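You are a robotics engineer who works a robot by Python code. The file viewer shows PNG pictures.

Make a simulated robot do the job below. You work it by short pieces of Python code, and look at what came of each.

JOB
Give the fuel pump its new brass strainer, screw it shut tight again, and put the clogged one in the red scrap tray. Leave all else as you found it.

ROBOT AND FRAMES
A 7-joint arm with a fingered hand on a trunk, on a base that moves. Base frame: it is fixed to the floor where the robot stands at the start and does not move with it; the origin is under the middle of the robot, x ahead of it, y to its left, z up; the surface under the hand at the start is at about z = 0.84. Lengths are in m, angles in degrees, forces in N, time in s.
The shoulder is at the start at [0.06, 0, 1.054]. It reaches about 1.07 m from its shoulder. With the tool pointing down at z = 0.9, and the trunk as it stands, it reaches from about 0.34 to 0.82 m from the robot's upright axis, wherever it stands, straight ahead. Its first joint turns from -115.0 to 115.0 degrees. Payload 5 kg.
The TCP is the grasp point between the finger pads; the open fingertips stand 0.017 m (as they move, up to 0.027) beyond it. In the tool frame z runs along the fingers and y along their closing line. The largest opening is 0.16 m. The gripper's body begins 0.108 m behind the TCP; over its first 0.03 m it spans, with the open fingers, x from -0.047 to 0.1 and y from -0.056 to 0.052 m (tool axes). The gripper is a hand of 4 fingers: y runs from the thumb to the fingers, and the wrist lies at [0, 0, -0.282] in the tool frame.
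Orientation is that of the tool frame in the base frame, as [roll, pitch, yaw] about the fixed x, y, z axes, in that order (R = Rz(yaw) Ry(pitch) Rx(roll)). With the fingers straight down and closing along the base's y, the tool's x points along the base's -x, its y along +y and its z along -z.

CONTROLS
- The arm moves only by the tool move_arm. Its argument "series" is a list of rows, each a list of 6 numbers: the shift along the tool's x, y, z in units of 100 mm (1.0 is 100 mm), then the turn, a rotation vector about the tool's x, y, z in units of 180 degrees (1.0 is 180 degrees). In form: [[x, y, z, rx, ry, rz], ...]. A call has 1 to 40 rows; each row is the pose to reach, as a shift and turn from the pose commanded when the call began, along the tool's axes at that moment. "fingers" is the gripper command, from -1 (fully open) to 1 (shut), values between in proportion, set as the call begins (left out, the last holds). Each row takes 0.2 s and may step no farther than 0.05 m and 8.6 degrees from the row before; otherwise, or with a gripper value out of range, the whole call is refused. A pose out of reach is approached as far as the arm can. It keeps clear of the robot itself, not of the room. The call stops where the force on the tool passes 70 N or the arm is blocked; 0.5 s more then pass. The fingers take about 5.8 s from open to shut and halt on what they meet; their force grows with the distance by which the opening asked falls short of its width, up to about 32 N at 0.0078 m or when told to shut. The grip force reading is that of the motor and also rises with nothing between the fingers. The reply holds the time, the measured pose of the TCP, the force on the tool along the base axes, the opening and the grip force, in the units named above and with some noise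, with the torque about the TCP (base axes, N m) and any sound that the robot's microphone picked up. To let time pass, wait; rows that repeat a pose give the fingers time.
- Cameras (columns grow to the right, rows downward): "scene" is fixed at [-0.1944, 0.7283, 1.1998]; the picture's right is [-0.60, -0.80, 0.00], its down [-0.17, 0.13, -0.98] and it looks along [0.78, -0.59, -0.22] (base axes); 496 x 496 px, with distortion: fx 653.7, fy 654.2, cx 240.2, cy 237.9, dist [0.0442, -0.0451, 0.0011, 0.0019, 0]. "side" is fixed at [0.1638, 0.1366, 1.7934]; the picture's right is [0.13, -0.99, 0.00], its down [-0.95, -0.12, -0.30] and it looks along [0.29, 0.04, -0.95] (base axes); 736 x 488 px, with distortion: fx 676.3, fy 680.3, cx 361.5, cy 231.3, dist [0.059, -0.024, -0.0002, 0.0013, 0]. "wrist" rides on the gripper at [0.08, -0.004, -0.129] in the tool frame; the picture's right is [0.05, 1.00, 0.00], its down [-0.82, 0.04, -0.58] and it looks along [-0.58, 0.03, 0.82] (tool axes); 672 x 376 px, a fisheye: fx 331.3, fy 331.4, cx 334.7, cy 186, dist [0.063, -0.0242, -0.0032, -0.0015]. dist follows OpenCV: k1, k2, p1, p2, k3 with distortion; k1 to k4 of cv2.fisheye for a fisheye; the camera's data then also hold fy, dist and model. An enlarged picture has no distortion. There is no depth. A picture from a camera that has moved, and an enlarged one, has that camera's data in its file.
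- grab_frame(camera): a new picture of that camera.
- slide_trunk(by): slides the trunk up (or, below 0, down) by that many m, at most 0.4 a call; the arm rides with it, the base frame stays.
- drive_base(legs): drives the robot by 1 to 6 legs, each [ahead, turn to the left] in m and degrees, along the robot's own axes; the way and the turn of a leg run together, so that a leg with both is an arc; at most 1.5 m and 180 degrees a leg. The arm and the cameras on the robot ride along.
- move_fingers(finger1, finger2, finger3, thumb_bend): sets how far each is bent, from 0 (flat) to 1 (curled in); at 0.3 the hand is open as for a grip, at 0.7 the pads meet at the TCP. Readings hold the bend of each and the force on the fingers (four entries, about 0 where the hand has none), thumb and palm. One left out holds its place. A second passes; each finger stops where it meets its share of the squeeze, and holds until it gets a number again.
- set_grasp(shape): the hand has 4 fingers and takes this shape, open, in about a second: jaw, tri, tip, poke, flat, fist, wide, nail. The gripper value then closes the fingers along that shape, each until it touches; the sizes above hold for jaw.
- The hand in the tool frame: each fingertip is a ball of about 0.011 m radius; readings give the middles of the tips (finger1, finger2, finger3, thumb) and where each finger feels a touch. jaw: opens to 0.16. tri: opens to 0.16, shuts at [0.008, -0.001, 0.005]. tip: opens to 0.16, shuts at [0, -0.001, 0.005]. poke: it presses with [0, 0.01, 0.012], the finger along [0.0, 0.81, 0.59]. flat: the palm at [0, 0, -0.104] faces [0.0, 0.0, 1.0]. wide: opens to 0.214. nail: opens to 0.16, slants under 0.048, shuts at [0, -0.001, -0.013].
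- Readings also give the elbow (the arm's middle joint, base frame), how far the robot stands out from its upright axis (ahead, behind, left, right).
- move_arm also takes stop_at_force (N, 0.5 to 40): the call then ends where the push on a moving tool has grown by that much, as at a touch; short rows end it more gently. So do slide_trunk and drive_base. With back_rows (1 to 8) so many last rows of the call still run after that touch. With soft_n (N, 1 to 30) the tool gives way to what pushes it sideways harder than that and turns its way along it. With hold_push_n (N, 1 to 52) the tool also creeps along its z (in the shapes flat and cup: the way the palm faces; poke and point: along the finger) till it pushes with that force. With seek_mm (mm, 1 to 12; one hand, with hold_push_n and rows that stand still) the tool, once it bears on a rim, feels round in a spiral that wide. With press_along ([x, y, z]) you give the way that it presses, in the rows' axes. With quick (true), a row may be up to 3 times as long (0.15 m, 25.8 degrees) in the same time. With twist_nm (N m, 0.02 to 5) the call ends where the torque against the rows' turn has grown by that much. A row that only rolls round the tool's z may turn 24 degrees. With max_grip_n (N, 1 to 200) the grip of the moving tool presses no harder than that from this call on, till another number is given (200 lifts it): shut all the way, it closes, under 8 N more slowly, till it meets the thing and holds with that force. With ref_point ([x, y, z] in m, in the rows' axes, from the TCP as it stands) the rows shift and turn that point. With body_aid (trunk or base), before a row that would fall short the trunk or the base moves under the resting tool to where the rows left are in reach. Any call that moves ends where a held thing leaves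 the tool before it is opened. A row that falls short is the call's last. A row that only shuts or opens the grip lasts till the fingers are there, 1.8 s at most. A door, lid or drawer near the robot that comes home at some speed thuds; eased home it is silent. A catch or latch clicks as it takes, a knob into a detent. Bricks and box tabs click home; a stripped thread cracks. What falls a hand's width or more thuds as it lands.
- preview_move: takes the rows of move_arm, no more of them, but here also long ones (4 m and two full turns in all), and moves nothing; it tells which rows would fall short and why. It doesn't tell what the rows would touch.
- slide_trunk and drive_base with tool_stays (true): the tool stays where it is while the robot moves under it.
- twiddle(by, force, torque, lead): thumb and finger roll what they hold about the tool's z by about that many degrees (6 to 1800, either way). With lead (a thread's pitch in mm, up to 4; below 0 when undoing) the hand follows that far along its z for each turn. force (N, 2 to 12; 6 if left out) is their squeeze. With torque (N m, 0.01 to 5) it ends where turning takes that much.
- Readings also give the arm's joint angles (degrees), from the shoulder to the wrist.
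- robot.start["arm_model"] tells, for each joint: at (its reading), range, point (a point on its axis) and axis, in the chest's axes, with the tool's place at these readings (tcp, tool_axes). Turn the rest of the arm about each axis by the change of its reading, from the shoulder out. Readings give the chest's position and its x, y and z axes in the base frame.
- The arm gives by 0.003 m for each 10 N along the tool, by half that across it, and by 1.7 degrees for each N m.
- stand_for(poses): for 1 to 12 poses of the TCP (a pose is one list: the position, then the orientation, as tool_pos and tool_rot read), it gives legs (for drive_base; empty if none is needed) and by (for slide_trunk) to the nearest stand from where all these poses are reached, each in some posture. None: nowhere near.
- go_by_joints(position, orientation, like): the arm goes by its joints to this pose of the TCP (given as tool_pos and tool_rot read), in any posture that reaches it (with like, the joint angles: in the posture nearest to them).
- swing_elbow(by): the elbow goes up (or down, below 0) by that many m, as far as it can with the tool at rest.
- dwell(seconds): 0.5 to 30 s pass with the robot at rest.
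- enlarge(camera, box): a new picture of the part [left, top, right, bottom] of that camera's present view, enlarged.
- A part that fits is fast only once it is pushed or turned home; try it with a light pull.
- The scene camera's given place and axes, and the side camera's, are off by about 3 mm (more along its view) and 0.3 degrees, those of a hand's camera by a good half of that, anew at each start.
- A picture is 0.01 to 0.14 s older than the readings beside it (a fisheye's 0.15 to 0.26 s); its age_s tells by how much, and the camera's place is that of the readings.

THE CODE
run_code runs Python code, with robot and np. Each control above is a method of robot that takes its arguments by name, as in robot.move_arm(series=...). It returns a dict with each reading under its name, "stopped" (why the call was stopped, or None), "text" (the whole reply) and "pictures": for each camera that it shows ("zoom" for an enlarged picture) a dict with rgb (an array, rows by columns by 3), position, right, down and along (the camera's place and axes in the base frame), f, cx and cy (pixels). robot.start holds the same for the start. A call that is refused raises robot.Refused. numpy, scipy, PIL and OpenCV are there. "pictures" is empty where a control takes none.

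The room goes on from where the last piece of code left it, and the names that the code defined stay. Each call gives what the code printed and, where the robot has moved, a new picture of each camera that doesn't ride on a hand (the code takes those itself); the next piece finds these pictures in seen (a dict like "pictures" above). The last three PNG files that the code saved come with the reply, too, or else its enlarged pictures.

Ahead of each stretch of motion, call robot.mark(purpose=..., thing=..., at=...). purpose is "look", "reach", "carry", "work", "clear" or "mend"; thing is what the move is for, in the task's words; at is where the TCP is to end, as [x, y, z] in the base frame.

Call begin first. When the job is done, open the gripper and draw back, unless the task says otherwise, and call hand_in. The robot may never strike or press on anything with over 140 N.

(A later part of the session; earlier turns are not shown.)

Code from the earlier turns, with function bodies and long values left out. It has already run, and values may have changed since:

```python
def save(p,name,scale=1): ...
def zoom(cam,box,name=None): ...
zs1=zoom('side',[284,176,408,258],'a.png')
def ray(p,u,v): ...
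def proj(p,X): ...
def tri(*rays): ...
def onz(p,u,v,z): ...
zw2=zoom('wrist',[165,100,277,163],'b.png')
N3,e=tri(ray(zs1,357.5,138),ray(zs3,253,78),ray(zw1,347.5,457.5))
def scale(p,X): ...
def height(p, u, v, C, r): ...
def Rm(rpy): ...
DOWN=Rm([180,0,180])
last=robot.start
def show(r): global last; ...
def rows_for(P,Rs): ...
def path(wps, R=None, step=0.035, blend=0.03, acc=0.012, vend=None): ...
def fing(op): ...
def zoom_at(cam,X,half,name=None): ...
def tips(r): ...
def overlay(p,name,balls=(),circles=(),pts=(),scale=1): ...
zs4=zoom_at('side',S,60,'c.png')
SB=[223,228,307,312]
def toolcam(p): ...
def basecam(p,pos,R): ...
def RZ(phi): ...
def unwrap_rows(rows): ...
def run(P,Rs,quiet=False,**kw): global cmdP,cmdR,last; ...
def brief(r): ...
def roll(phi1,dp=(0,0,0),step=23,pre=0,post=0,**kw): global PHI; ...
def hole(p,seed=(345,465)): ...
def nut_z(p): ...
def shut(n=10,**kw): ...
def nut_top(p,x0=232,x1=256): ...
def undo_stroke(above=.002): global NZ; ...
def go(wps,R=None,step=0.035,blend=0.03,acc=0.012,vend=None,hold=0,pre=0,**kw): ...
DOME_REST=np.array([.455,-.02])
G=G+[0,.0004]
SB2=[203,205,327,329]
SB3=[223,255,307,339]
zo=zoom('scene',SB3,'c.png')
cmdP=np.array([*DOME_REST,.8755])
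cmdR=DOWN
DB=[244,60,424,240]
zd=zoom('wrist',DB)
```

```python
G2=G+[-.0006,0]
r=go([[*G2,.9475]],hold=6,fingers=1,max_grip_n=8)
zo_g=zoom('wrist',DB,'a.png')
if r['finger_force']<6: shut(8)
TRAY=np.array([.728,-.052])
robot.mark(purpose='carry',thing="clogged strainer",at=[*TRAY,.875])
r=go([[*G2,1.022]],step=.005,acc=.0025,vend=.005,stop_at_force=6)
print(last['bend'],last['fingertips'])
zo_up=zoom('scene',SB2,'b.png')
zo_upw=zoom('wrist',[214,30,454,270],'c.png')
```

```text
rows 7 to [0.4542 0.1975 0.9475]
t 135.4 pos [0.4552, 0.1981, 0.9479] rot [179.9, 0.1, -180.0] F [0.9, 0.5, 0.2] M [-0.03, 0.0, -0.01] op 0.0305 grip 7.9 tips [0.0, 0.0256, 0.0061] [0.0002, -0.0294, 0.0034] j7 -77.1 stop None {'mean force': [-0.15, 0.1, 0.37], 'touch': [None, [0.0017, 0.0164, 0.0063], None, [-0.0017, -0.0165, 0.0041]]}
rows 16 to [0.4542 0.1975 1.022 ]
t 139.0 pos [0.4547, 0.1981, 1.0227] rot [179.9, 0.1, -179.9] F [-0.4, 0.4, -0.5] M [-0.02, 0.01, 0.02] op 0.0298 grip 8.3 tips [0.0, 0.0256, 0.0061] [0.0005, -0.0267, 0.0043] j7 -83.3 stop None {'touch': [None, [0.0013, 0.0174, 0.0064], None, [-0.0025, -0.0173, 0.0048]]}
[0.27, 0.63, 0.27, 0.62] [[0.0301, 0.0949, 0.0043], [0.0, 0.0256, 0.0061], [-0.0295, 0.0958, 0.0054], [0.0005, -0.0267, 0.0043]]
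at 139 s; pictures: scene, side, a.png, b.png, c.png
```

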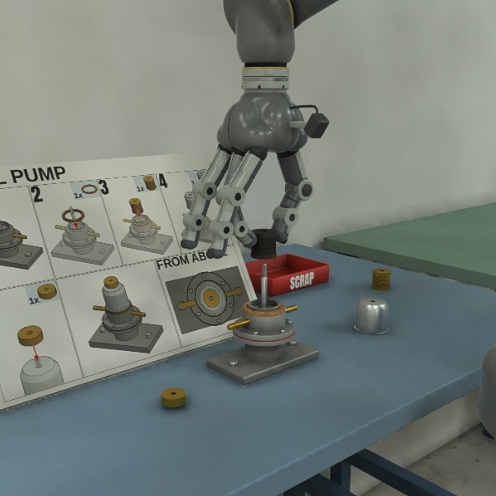

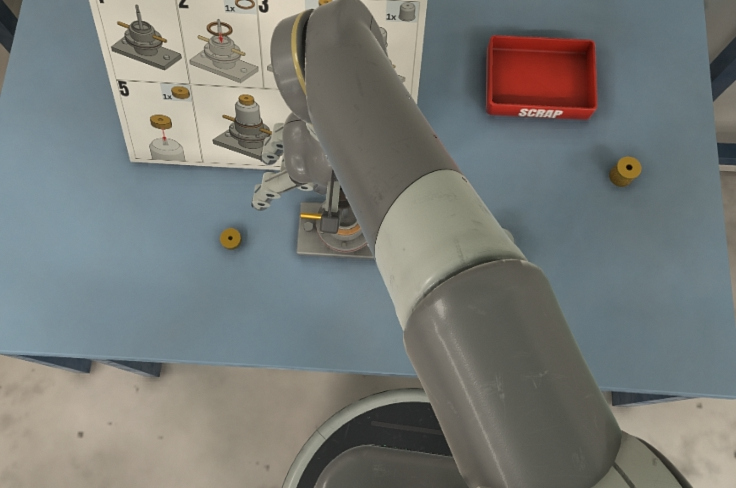

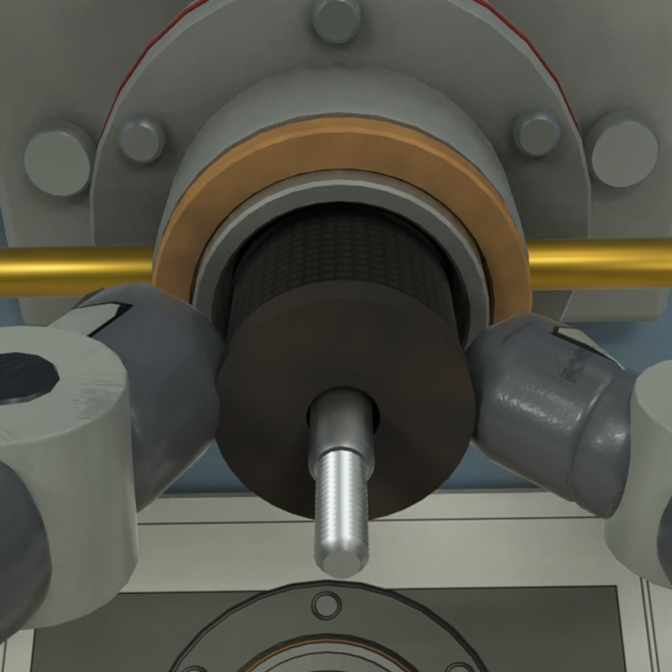

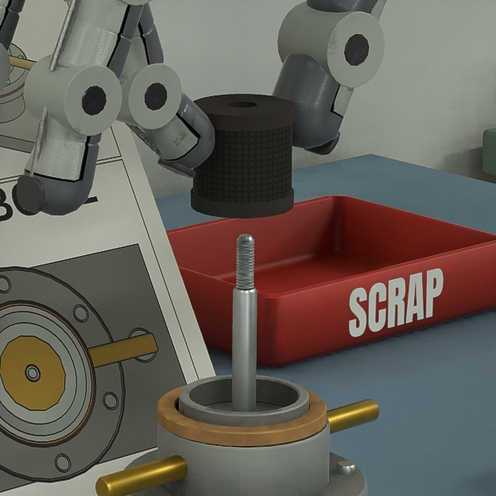

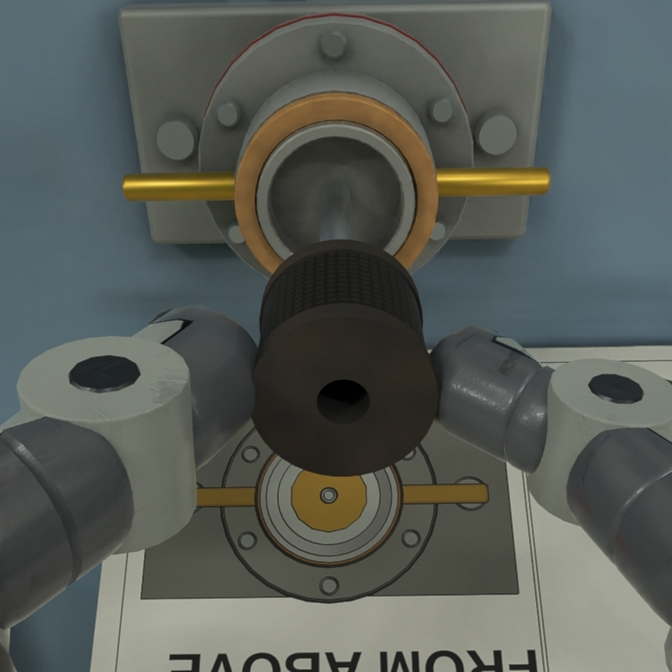

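```python
wps=[[G2[0],G2[1]-.014,1.03],[.53,-.045,1.02],[*TRAY,.975],[*TRAY,.882]]
bl=[.014,.08,.06]
P,Rs=path(wps,DOWN,0.035,bl,.01,.008)
print(np.array(P))
pv=robot.preview_move(series=rows_for(P,Rs));print(pv['text'])
if 'every row is in reach' in pv['text']:
    r=go(wps,DOWN,0.035,bl,.01,.008)
    r=go([[*TRAY,.872]],step=.0015,acc=.0015,stop_at_force=2)
    print(last['bend'],last['finger forces'])
    save(robot.grab_frame(camera='wrist')['pictures']['wrist'],'a.png',1.5)
    zoom_at('scene',[*TRAY,.88],60,'b.png')
```

```text
[[ 0.4546  0.1887  1.0264]
 [ 0.4587  0.1699  1.0294]
 [ 0.468   0.1419  1.0282]
 [ 0.4788  0.1093  1.0268]
 [ 0.4897  0.0766  1.0253]
 [ 0.5005  0.044   1.0239]
 [ 0.5126  0.0118  1.0222]
 [ 0.5318 -0.0163  1.0187]
 [ 0.559  -0.0364  1.0131]
 [ 0.5911 -0.0461  1.0061]
 [ 0.6246 -0.0483  0.9985]
 [ 0.6582 -0.0495  0.9909]
 [ 0.691  -0.0507  0.9809]
 [ 0.7167 -0.0516  0.9586]
 [ 0.727  -0.052   0.9292]
 [ 0.728  -0.052   0.9056]
 [ 0.728  -0.052   0.8899]
 [ 0.728  -0.052   0.882 ]]
every row is in reach
fingertips at the last pose, as now bent (base frame): [[0.699, 0.043, 0.879], [0.729, -0.027, 0.877], [0.759, 0.043, 0.878], [0.729, -0.079, 0.879]]
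rows 18 to [ 0.728 -0.052  0.882]
t 143.1 pos [0.7286, -0.0522, 0.883] rot [179.9, 0.1, -180.0] F [0.6, -0.4, -0.5] M [0.03, 0.02, 0.03] op 0.0298 grip 7.2 tips [0.0, 0.0256, 0.0061] [0.0005, -0.0267, 0.0043] j7 -113.5 stop None {'touch': [None, [0.0006, 0.0167, 0.0063], None, [-0.0023, -0.0172, 0.0042]]}
rows 7 to [ 0.728 -0.052  0.872]
t 145.0 pos [0.7295, -0.0532, 0.8756] rot [179.9, 0.1, -180.0] F [-0.8, 0.4, 0.7] M [0.01, -0.01, 0.01] op 0.0298 grip 8.4 tips [0.0, 0.0256, 0.0061] [0.0005, -0.0267, 0.0043] j7 -113.3 stop stopped in row 7: the force on the tool changed by as much as was asked; the commanded pose now lies on the row's line, as far along as the tool got {'touch': [None, [0.0012, 0.0172, 0.006], None, [-0.0016, -0.0167, 0.0043]], 'stopped in row 7': "the force on the tool changed by as much as was asked; the commanded pose now lies on the row's line, as far along as the tool got"}
[0.27, 0.63, 0.27, 0.62] [0.0, 6.6, 0.1, 0.0, 6.6, 0.1]
at 145 s; pictures: scene, side, a.png, b.png
```

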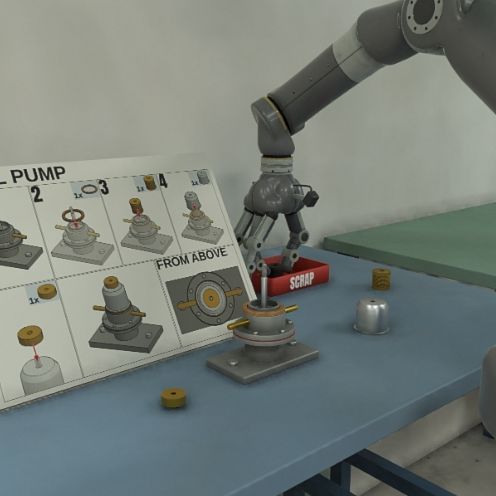

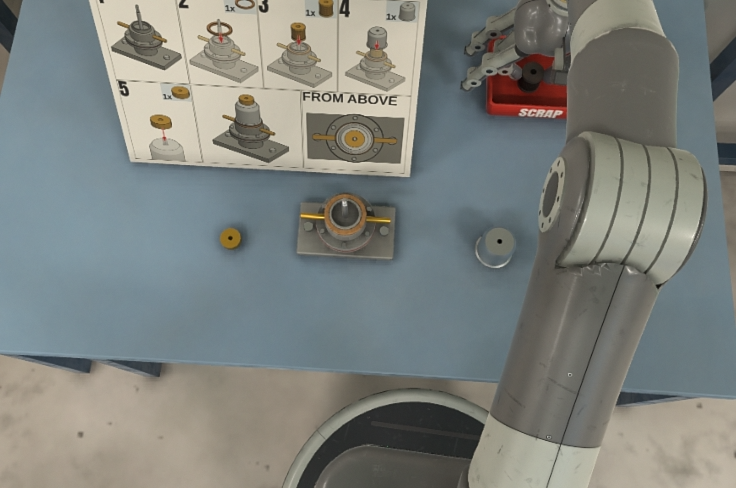

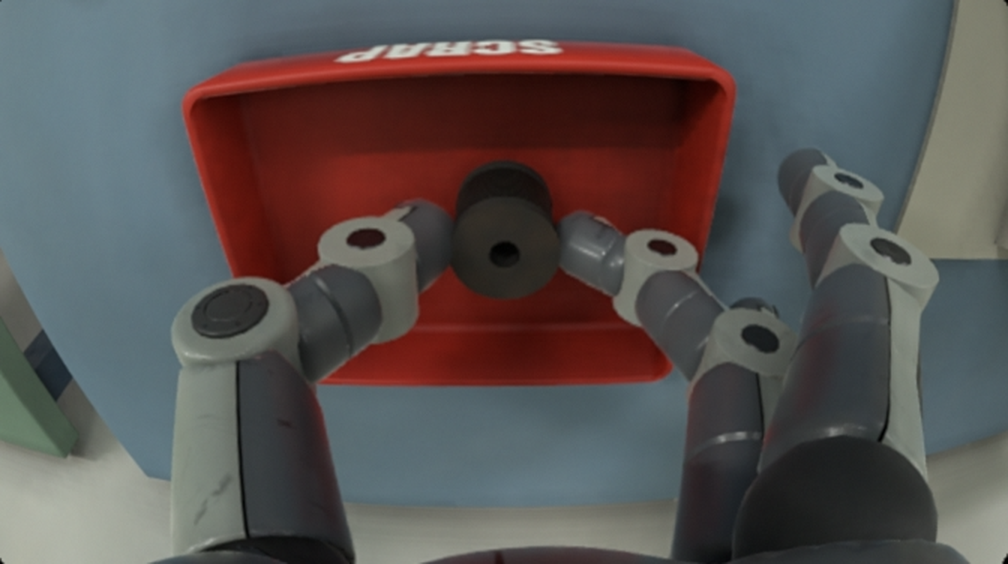

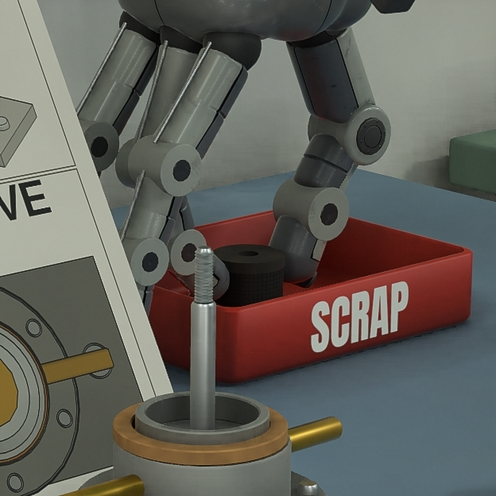

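```python
print(onz(zs4,383,245.5,.874), onz(basecam(zw2,robot.start['tool_pos'],Rm(robot.start['tool_rot'])),348.5,374,.874))
cmdP=np.array([*TRAY,.8752]); cmdR=DOWN
robot.mark(purpose='clear',thing="clogged strainer",at=list(cmdP))
run([cmdP],[cmdR],quiet=True,fingers=fing(.044))
SN=np.array([.592,-.1972])
robot.mark(purpose='reach',thing="new brass strainer",at=[*SN,.8715])
r=go([[*TRAY,.94],[*SN,.94],[*SN,.896]],DOWN,0.035,[.035,.035],.012,.008,fingers=fing(.05))
zd=zoom('wrist',DB); 
overlay(toolcam(zd),'a.png',circles=[([-.0002,.0006,r['tool_pos'][2]-.874],.017)],pts=[[-.0002,.0006,r['tool_pos'][2]-.874]])
zoom_at('scene',[*SN,.88],42,'b.png');
```

```text
[ 0.5929 -0.1993  0.874 ] [ 0.5938 -0.1985  0.874 ]
t 146.5 pos [0.7295, -0.0532, 0.8752] rot [179.9, 0.1, -180.0] F [0.2, 0.2, -0.1] M [0.01, 0.0, 0.01] op 0.0437 grip 0.0 tips [-0.0002, 0.0313, 0.0062] [0.0004, -0.0341, 0.0037] j7 -113.2 stop None {'mean force': [-0.02, 0.04, 0.49]}
rows 11 to [ 0.592  -0.1972  0.896 ]
t 149.2 pos [0.5922, -0.1955, 0.8974] rot [179.9, 0.1, -180.0] F [-0.6, -0.2, 0.5] M [0.0, 0.02, 0.02] op 0.0501 grip 0.0 tips [0.0003, 0.0354, 0.005] [-0.0002, -0.0371, 0.004] j7 -126.2 stop None {}
at 149 s; pictures: scene, side, a.png, b.png
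```

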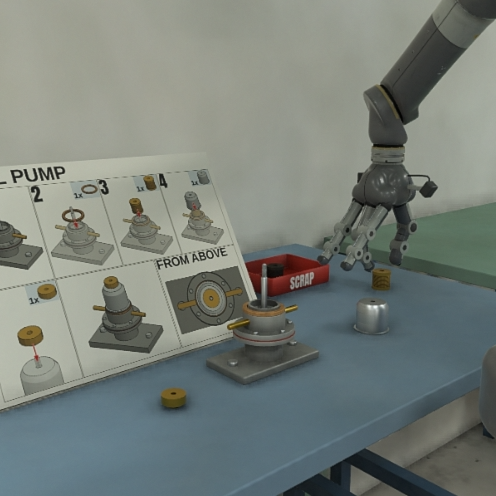

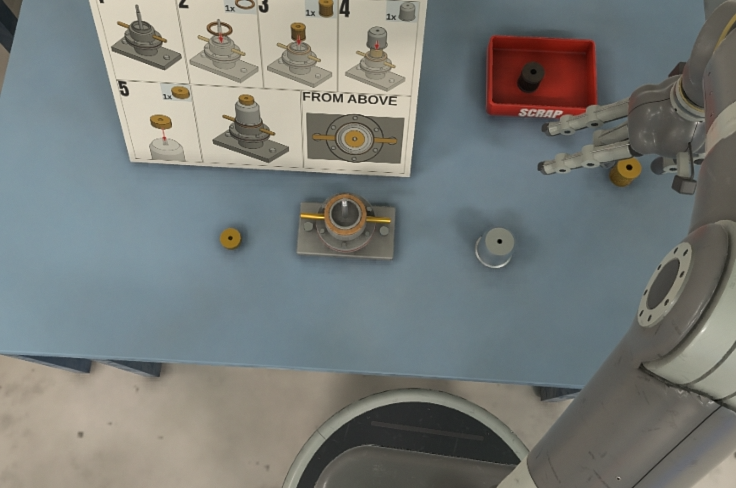

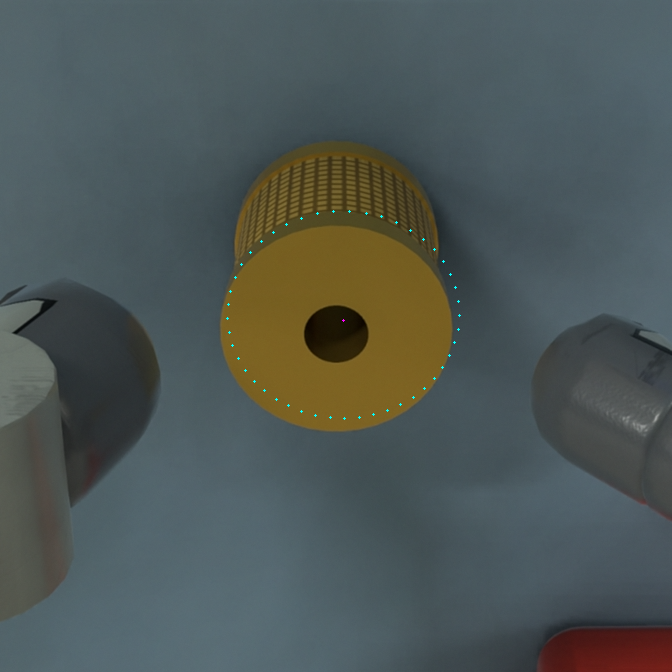

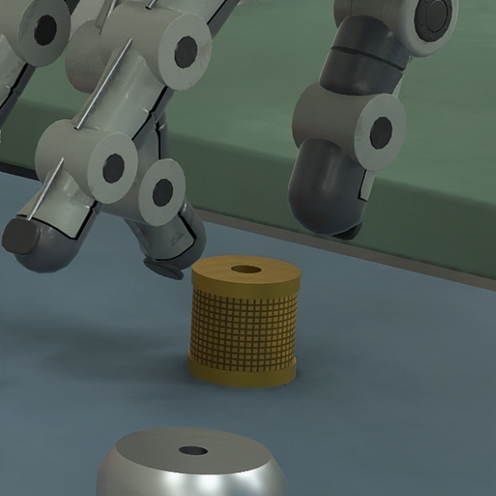

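```python
SN2=SN+[.0017,-.001]
r=go([[*SN2,.8712]],step=.01,acc=.005,fingers=fing(.042))
print(hole(zoom('wrist',DB),(343,470)))
r=shut(8)
zn_g=zoom('wrist',DB); print(hole(zn_g,(343,470)))
if r['finger_force']>4 and .027<r['opening']<.035:
    robot.mark(purpose='carry',thing="new brass strainer",at=[*G2,.9475])
    r=go([[*SN2,.96],[.47,.05,1.035],[*G2,1.035],[*G2,1.016]],DOWN,0.035,[.06,.07,.015],.01,.006,hold=1)
    zn_up=zoom('scene',[223,215,307,299],'a.png')
    zn_upw=zoom('wrist',[214,30,454,270],'b.png')
    print(hole(zoom('wrist',DB,'c.png'),(343,470)))
```

```text
rows 4 to [ 0.5937 -0.1982  0.8712]
t 150.5 pos [0.5952, -0.198, 0.8713] rot [179.9, 0.1, -180.0] F [-0.3, 0.3, 1.0] M [-0.01, 0.02, 0.0] op 0.0407 grip 0.1 tips [0.0002, 0.0316, 0.007] [0.0008, -0.0343, 0.0035] j7 -124.9 stop None {}
(array([338.6255, 417.5781]), 3821)
t 151.8 pos [0.5951, -0.1979, 0.8713] rot [179.9, 0.1, -180.0] F [-0.5, 0.0, -0.2] M [0.01, -0.02, -0.02] op 0.0279 grip 7.7 tips [-0.0001, 0.0236, 0.0061] [0.0001, -0.0254, 0.0038] j7 -124.9 stop None {'mean force': [0.18, 0.32, 0.08], 'touch': [None, [0.0002, 0.0159, 0.0063], None, [-0.0008, -0.0163, 0.0039]]}
(array([348.3278, 414.3426]), 3868)
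rows 20 to [0.4542 0.1975 1.016 ]
t 156.1 pos [0.4555, 0.1984, 1.017] rot [179.9, 0.1, -180.0] F [0.5, 0.4, 0.3] M [0.0, 0.01, 0.01] op 0.0279 grip 7.7 tips [-0.0001, 0.0236, 0.0061] [0.0001, -0.0254, 0.0038] j7 -82.3 stop None {'touch': [None, [0.0001, 0.0162, 0.006], None, [0.0, -0.0167, 0.0034]]}
(array([351.2693, 415.0635]), 3829)
at 156 s; pictures: scene, side, a.png, b.png, c.png
```

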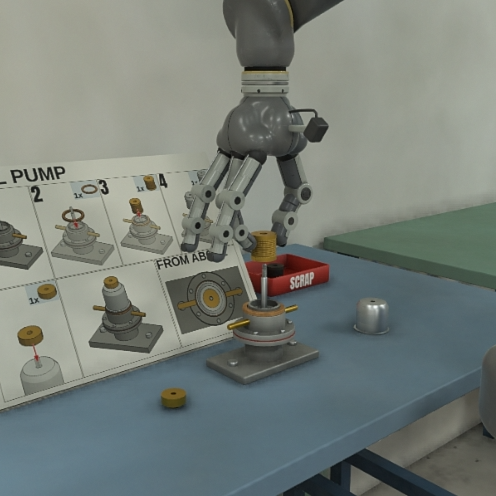

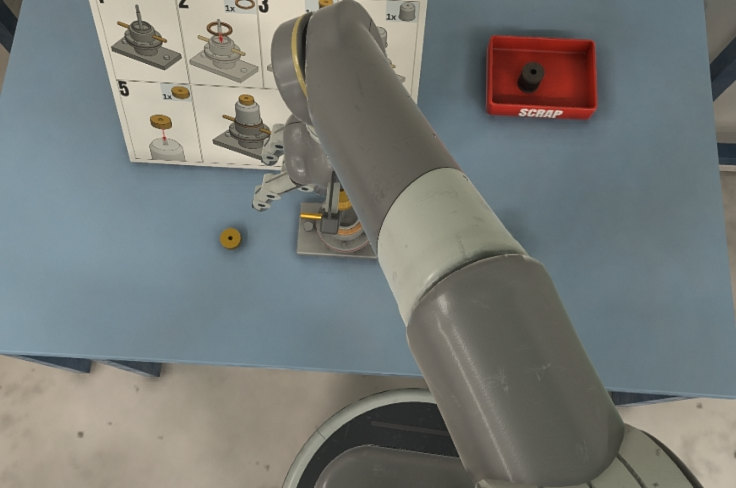

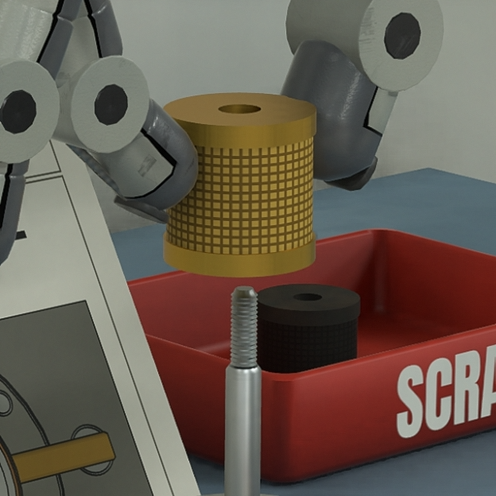

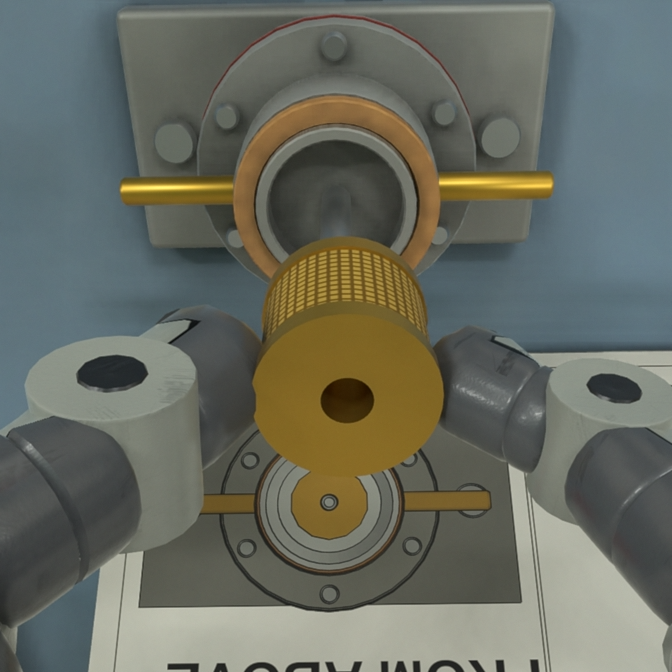

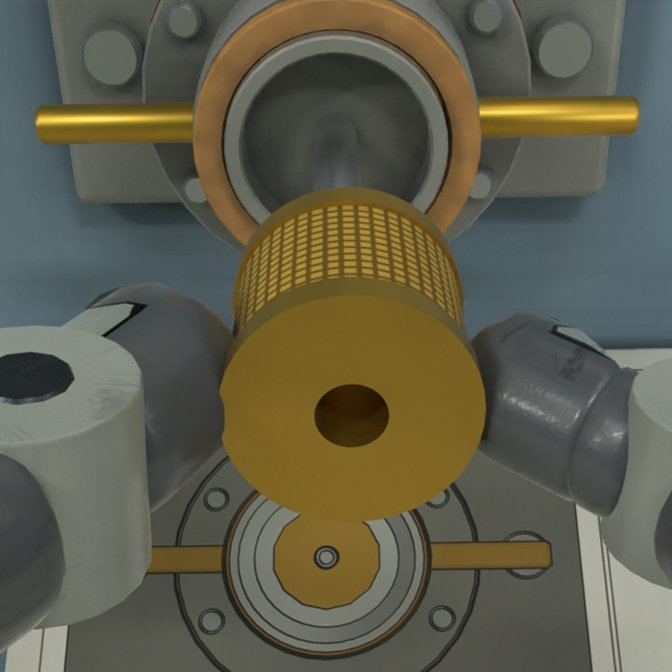

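```python
G3=G2+[0,-.0014]
zs_=[1.0135,1.010]+list(np.arange(1.006,.9505,-.0045))+[.9497,.9482,.9468,.9455]
r=run([[*G3,z] for z in zs_],[DOWN]*len(zs_),quiet=True,stop_at_force=3)
zb=zoom('scene',SB3,'a.png')
zoom('wrist',DB,'b.png');
```

```text
t 158.2 pos [0.4542, 0.1974, 0.9915] rot [179.9, 0.1, -180.0] F [0.7, -0.8, 0.6] M [0.0, 0.03, 0.01] op 0.0284 grip 8.2 tips [0.0003, 0.0253, 0.006] [0.0001, -0.0254, 0.0038] j7 -80.1 stop stopped in row 8: the force on the tool changed by as much as was asked; the commanded pose now lies on the row's line, as far along as the tool got {'touch': [None, [0.0, 0.017, 0.0062], None, [-0.0004, -0.0158, 0.0035]], 'stopped in row 8': "the force on the tool changed by as much as was asked; the commanded pose now lies on the row's line, as far along as the tool got"}
at 158 s; pictures: scene, side, a.png, b.png
```

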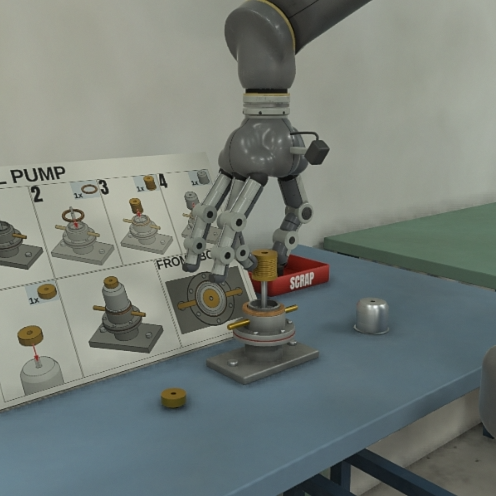

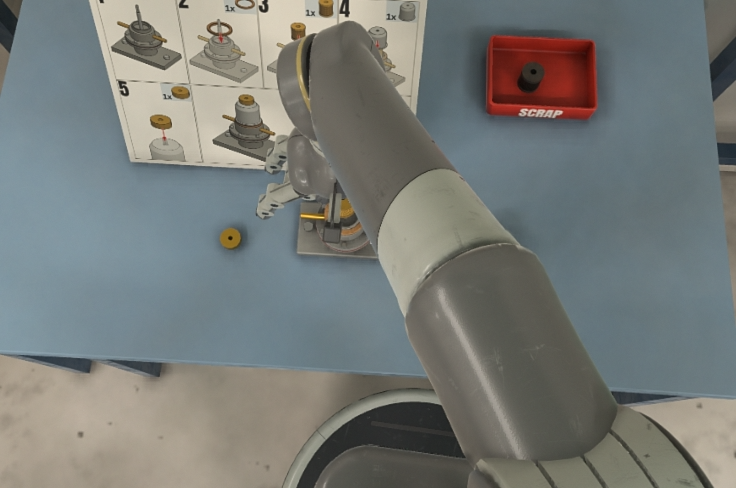

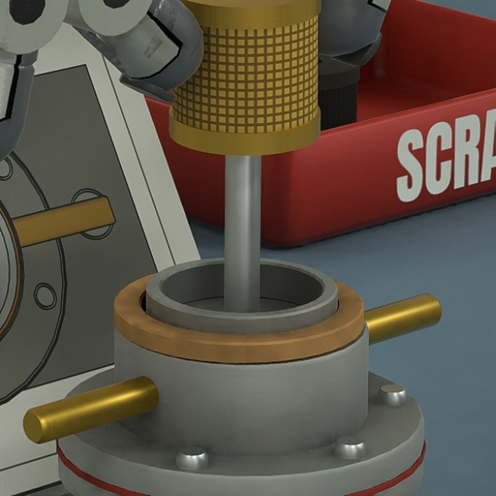

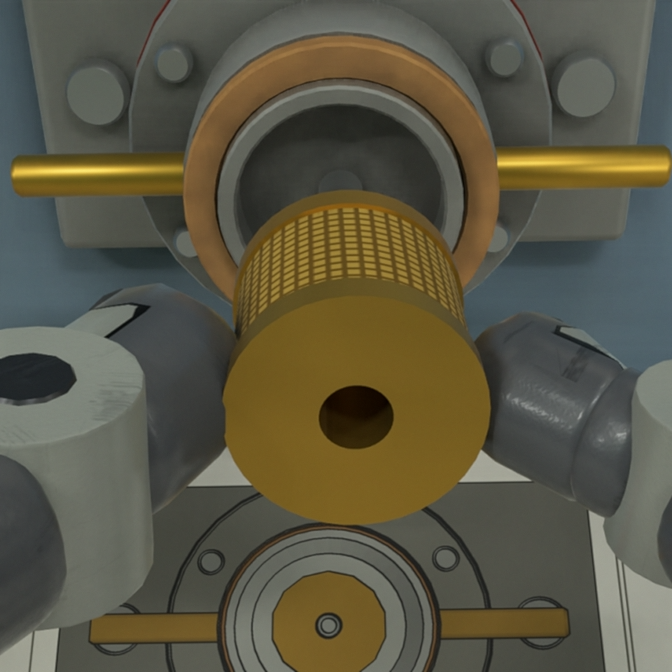

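```python
zsd=zoom('side',[284,170,408,252])
zsc=zoom('scene',SB)
zwr=zoom('wrist',DB)
# stud axis as each fixed camera sees it
AXside=onz(zs1,357.5,139,.9792)[:2]
o,d=ray(zo,244,52); AXscene=(o+d*((N3-o)@d))[:2]
print(AXside,AXscene)
overlay(zsd,'a.png',circles=[([*AXside,.9605],.0172),([*AXside,.9940],.0172),([*AXside,.9242],.0215)],scale=1.5)
overlay(zsc,'b.png',circles=[([*AXscene,.9605],.0172),([*AXscene,.9940],.0172),([*AXscene,.9242],.0215)],scale=2)
z=.9915
overlay(toolcam(zwr),'c.png',circles=[([-.0002,.0006,z-.9605],.0172),([-.0002,.0006,z-.9940],.0172),([-.0002,.0006,z-.9242],.0215)],scale=1.5)
```

```text
[0.4539 0.1965] [0.4548 0.1986]
at 158 s; pictures: a.png, b.png, c.png
```

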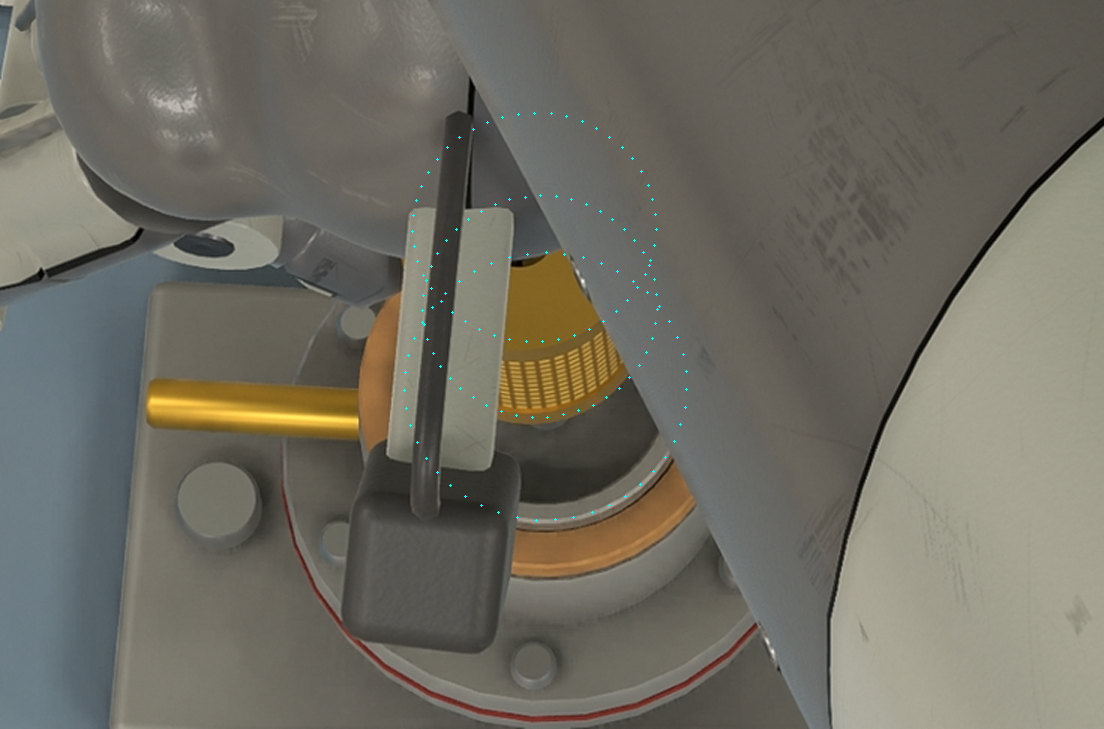

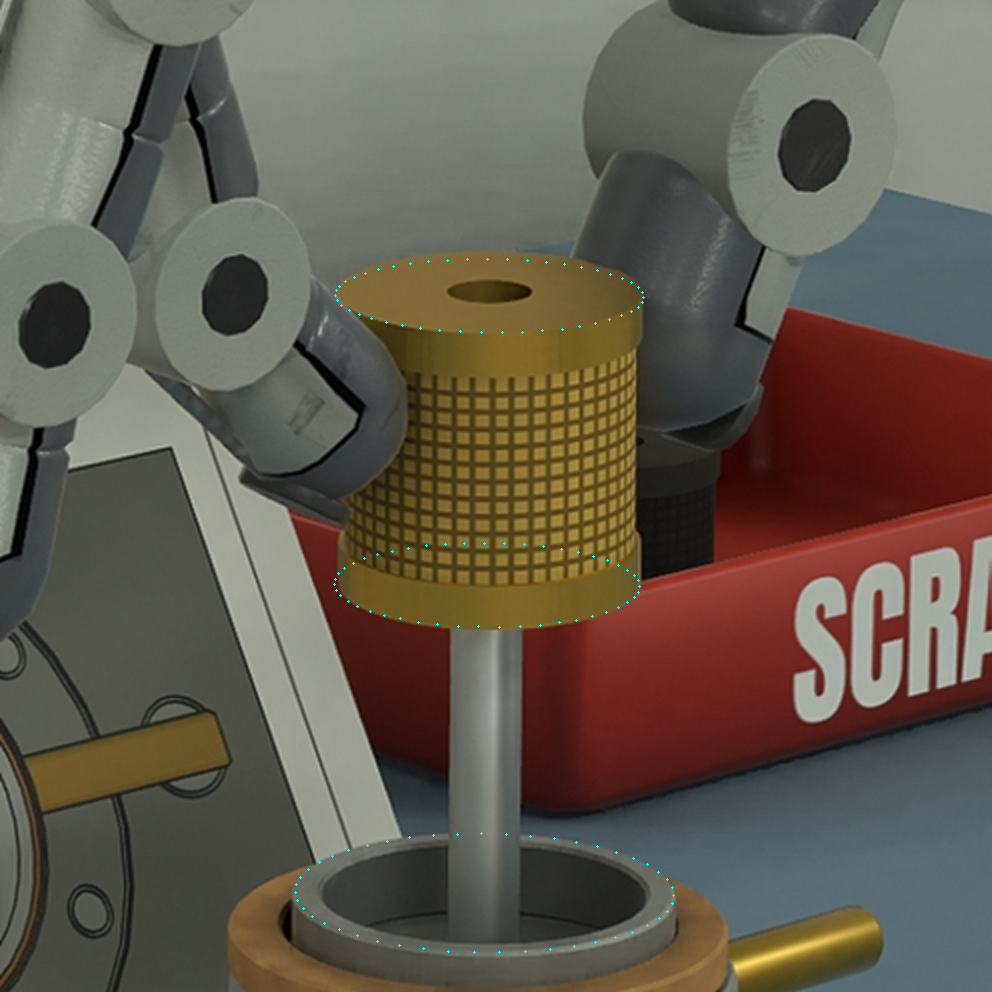

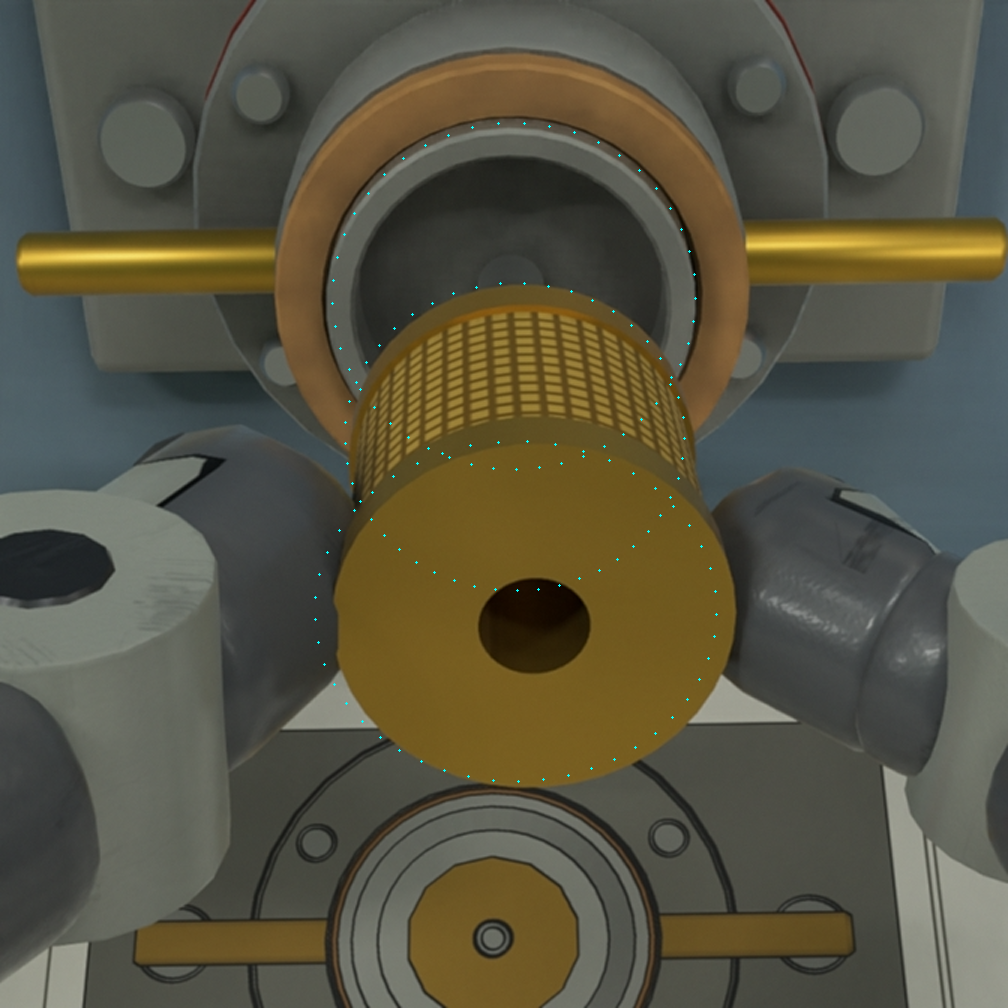

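```python
cmdP=np.array([*G3,.9912]); cmdR=DOWN
G4=G3+[.0015,-.0011]
zs_=[.9915,.9915,.990,.9875]+list(np.arange(.9835,.9505,-.0045))+[.9497,.9482,.9468,.9455,.9445]
r=run([[*G4,z] for z in zs_],[DOWN]*len(zs_),quiet=True,stop_at_force=3)
zb=zoom('scene',SB3,'a.png')
zn_seat=zoom('wrist',DB,'b.png');
```

```text
t 161.8 pos [0.4562, 0.1948, 0.9437] rot [179.9, 0.1, -180.0] F [0.1, 0.1, 1.0] M [0.03, 0.01, 0.03] op 0.0285 grip 7.9 tips [0.0003, 0.0253, 0.006] [0.0001, -0.0254, 0.0038] j7 -76.2 stop None {'touch': [None, [-0.0002, 0.0163, 0.0061], None, [-0.0004, -0.0149, 0.0039]]}
at 162 s; pictures: scene, side, a.png, b.png
```

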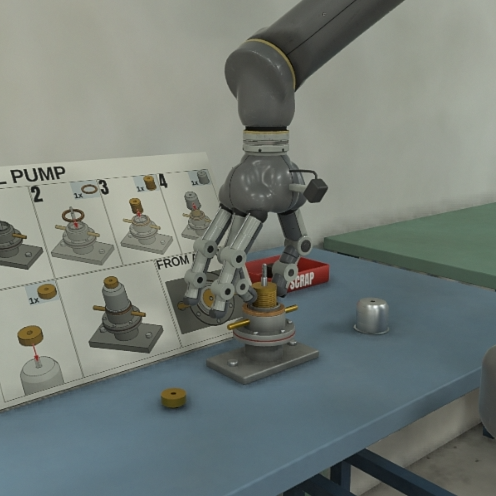

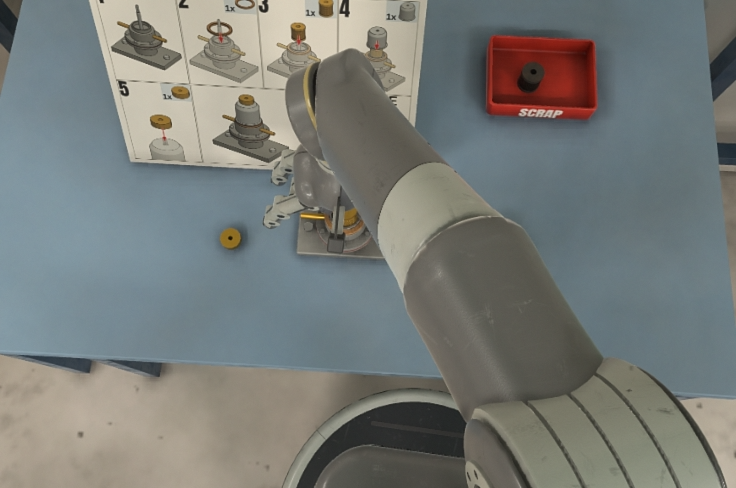

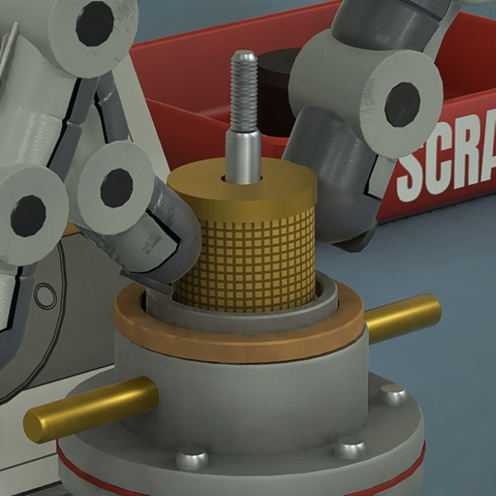

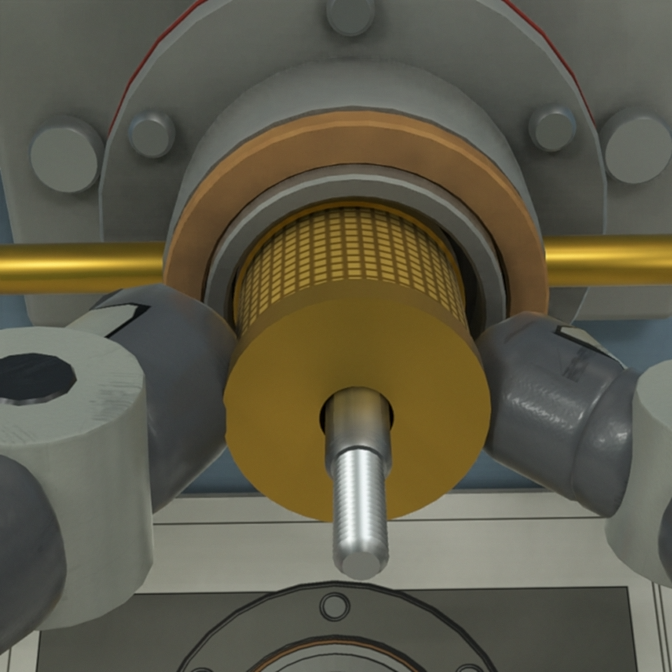

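```python
zb=zoom('scene',SB3); save(zb,'a.png',2)
zn_seat=zoom('wrist',DB,'b.png');print(zn_seat['age_s'],zn_seat['position'],last['finger forces'])
zsd=zoom('side',[284,170,408,252])
overlay(zsd,'c.png',circles=[([*AXside,.9495],.0172),([*AXside,.9242],.0215)],scale=1.5)
```

```text
0.177 [0.3758 0.1913 1.0732] [0.0, 8.2, 0.1, 0.1, 8.2, 0.0]
at 162 s; pictures: a.png, b.png, c.png
```

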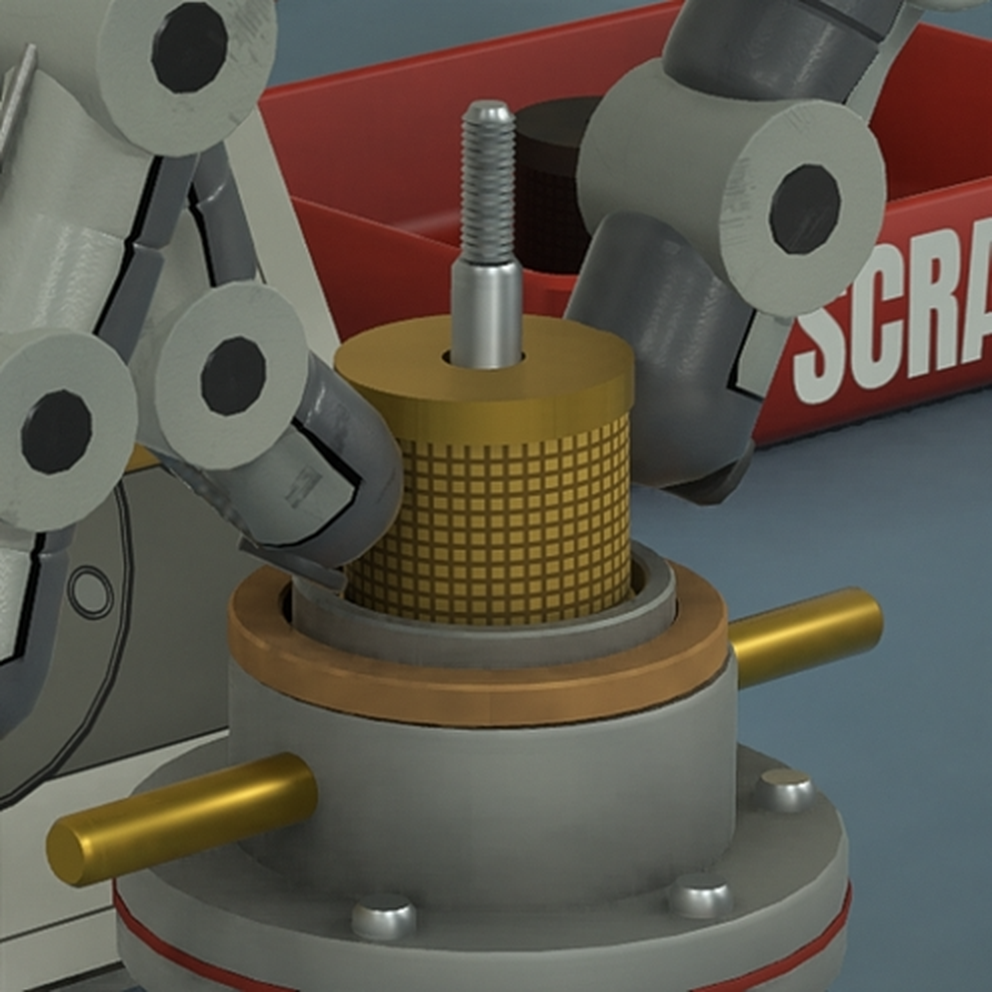

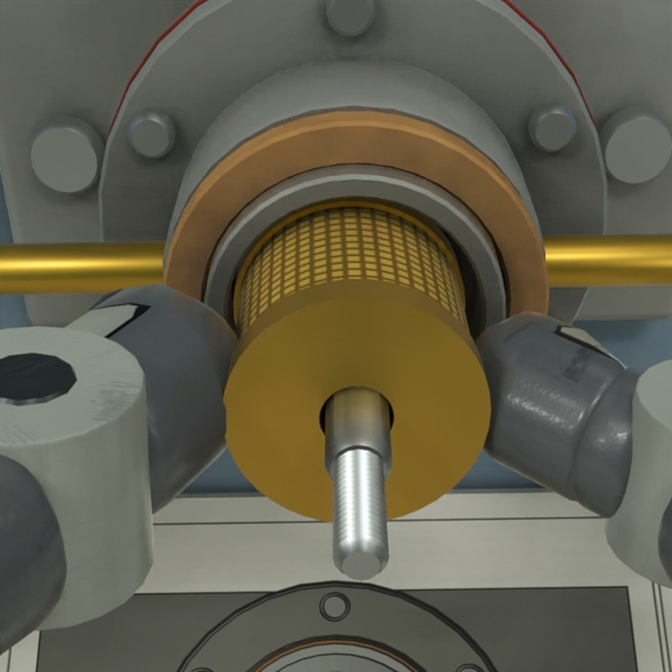

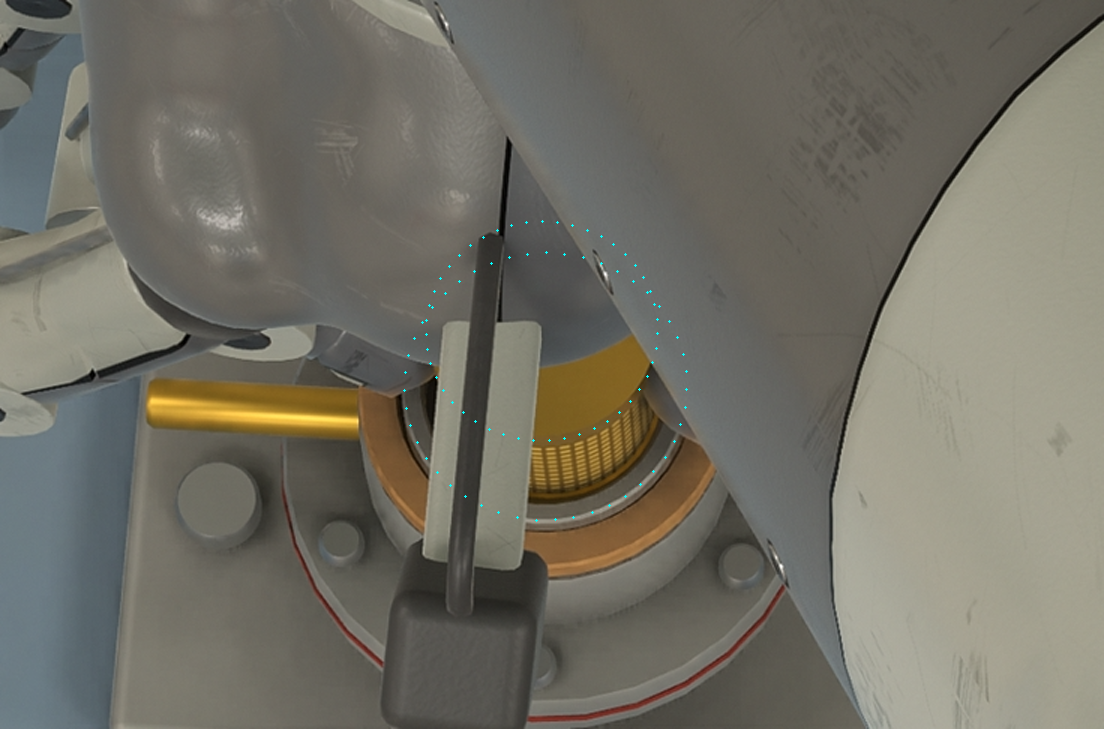

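```python
robot.mark(purpose='clear',thing="new brass strainer",at=list(cmdP))
run([cmdP],[cmdR],quiet=True,fingers=fing(.044))
robot.mark(purpose='reach',thing="fuel pump's dome",at=[*DOME_REST,.8755])
D2=DOME_REST+[.0008,-.0005]
r=go([[*G4,1.03],[*D2,1.03],[*D2,.895]],DOWN,0.035,[.04,.06],.012,.008,fingers=fing(.064))
zd=zoom('wrist',DB)
overlay(toolcam(zd),'a.png',circles=[([-.0002,.0006,.8945-.8848],.020),([-.0002,.0006,.8945-.842],.027)],pts=[[-.0002,.0006,.8945-.8848]])
zb=zoom('scene',SB3,'b.png')
zoom('side',[284,176,408,258],'c.png');
```

```text
t 163.3 pos [0.4566, 0.1955, 0.9442] rot [179.9, 0.1, -180.0] F [-0.2, 0.0, -0.4] M [0.02, 0.01, 0.0] op 0.0427 grip 0.1 tips [0.0002, 0.032, 0.0068] [-0.0001, -0.0332, 0.0047] j7 -76.1 stop None {'mean force': [-0.02, -0.12, 0.31]}
rows 15 to [ 0.4558 -0.0205  0.895 ]
t 166.8 pos [0.4561, -0.02, 0.8931] rot [179.9, 0.0, -180.0] F [0.2, -0.1, -0.7] M [0.0, 0.0, 0.02] op 0.0633 grip 0.1 tips [0.0, 0.0417, 0.0064] [0.0, -0.0438, 0.0039] j7 -105.0 stop None {}
at 167 s; pictures: scene, side, a.png, b.png, c.png
```

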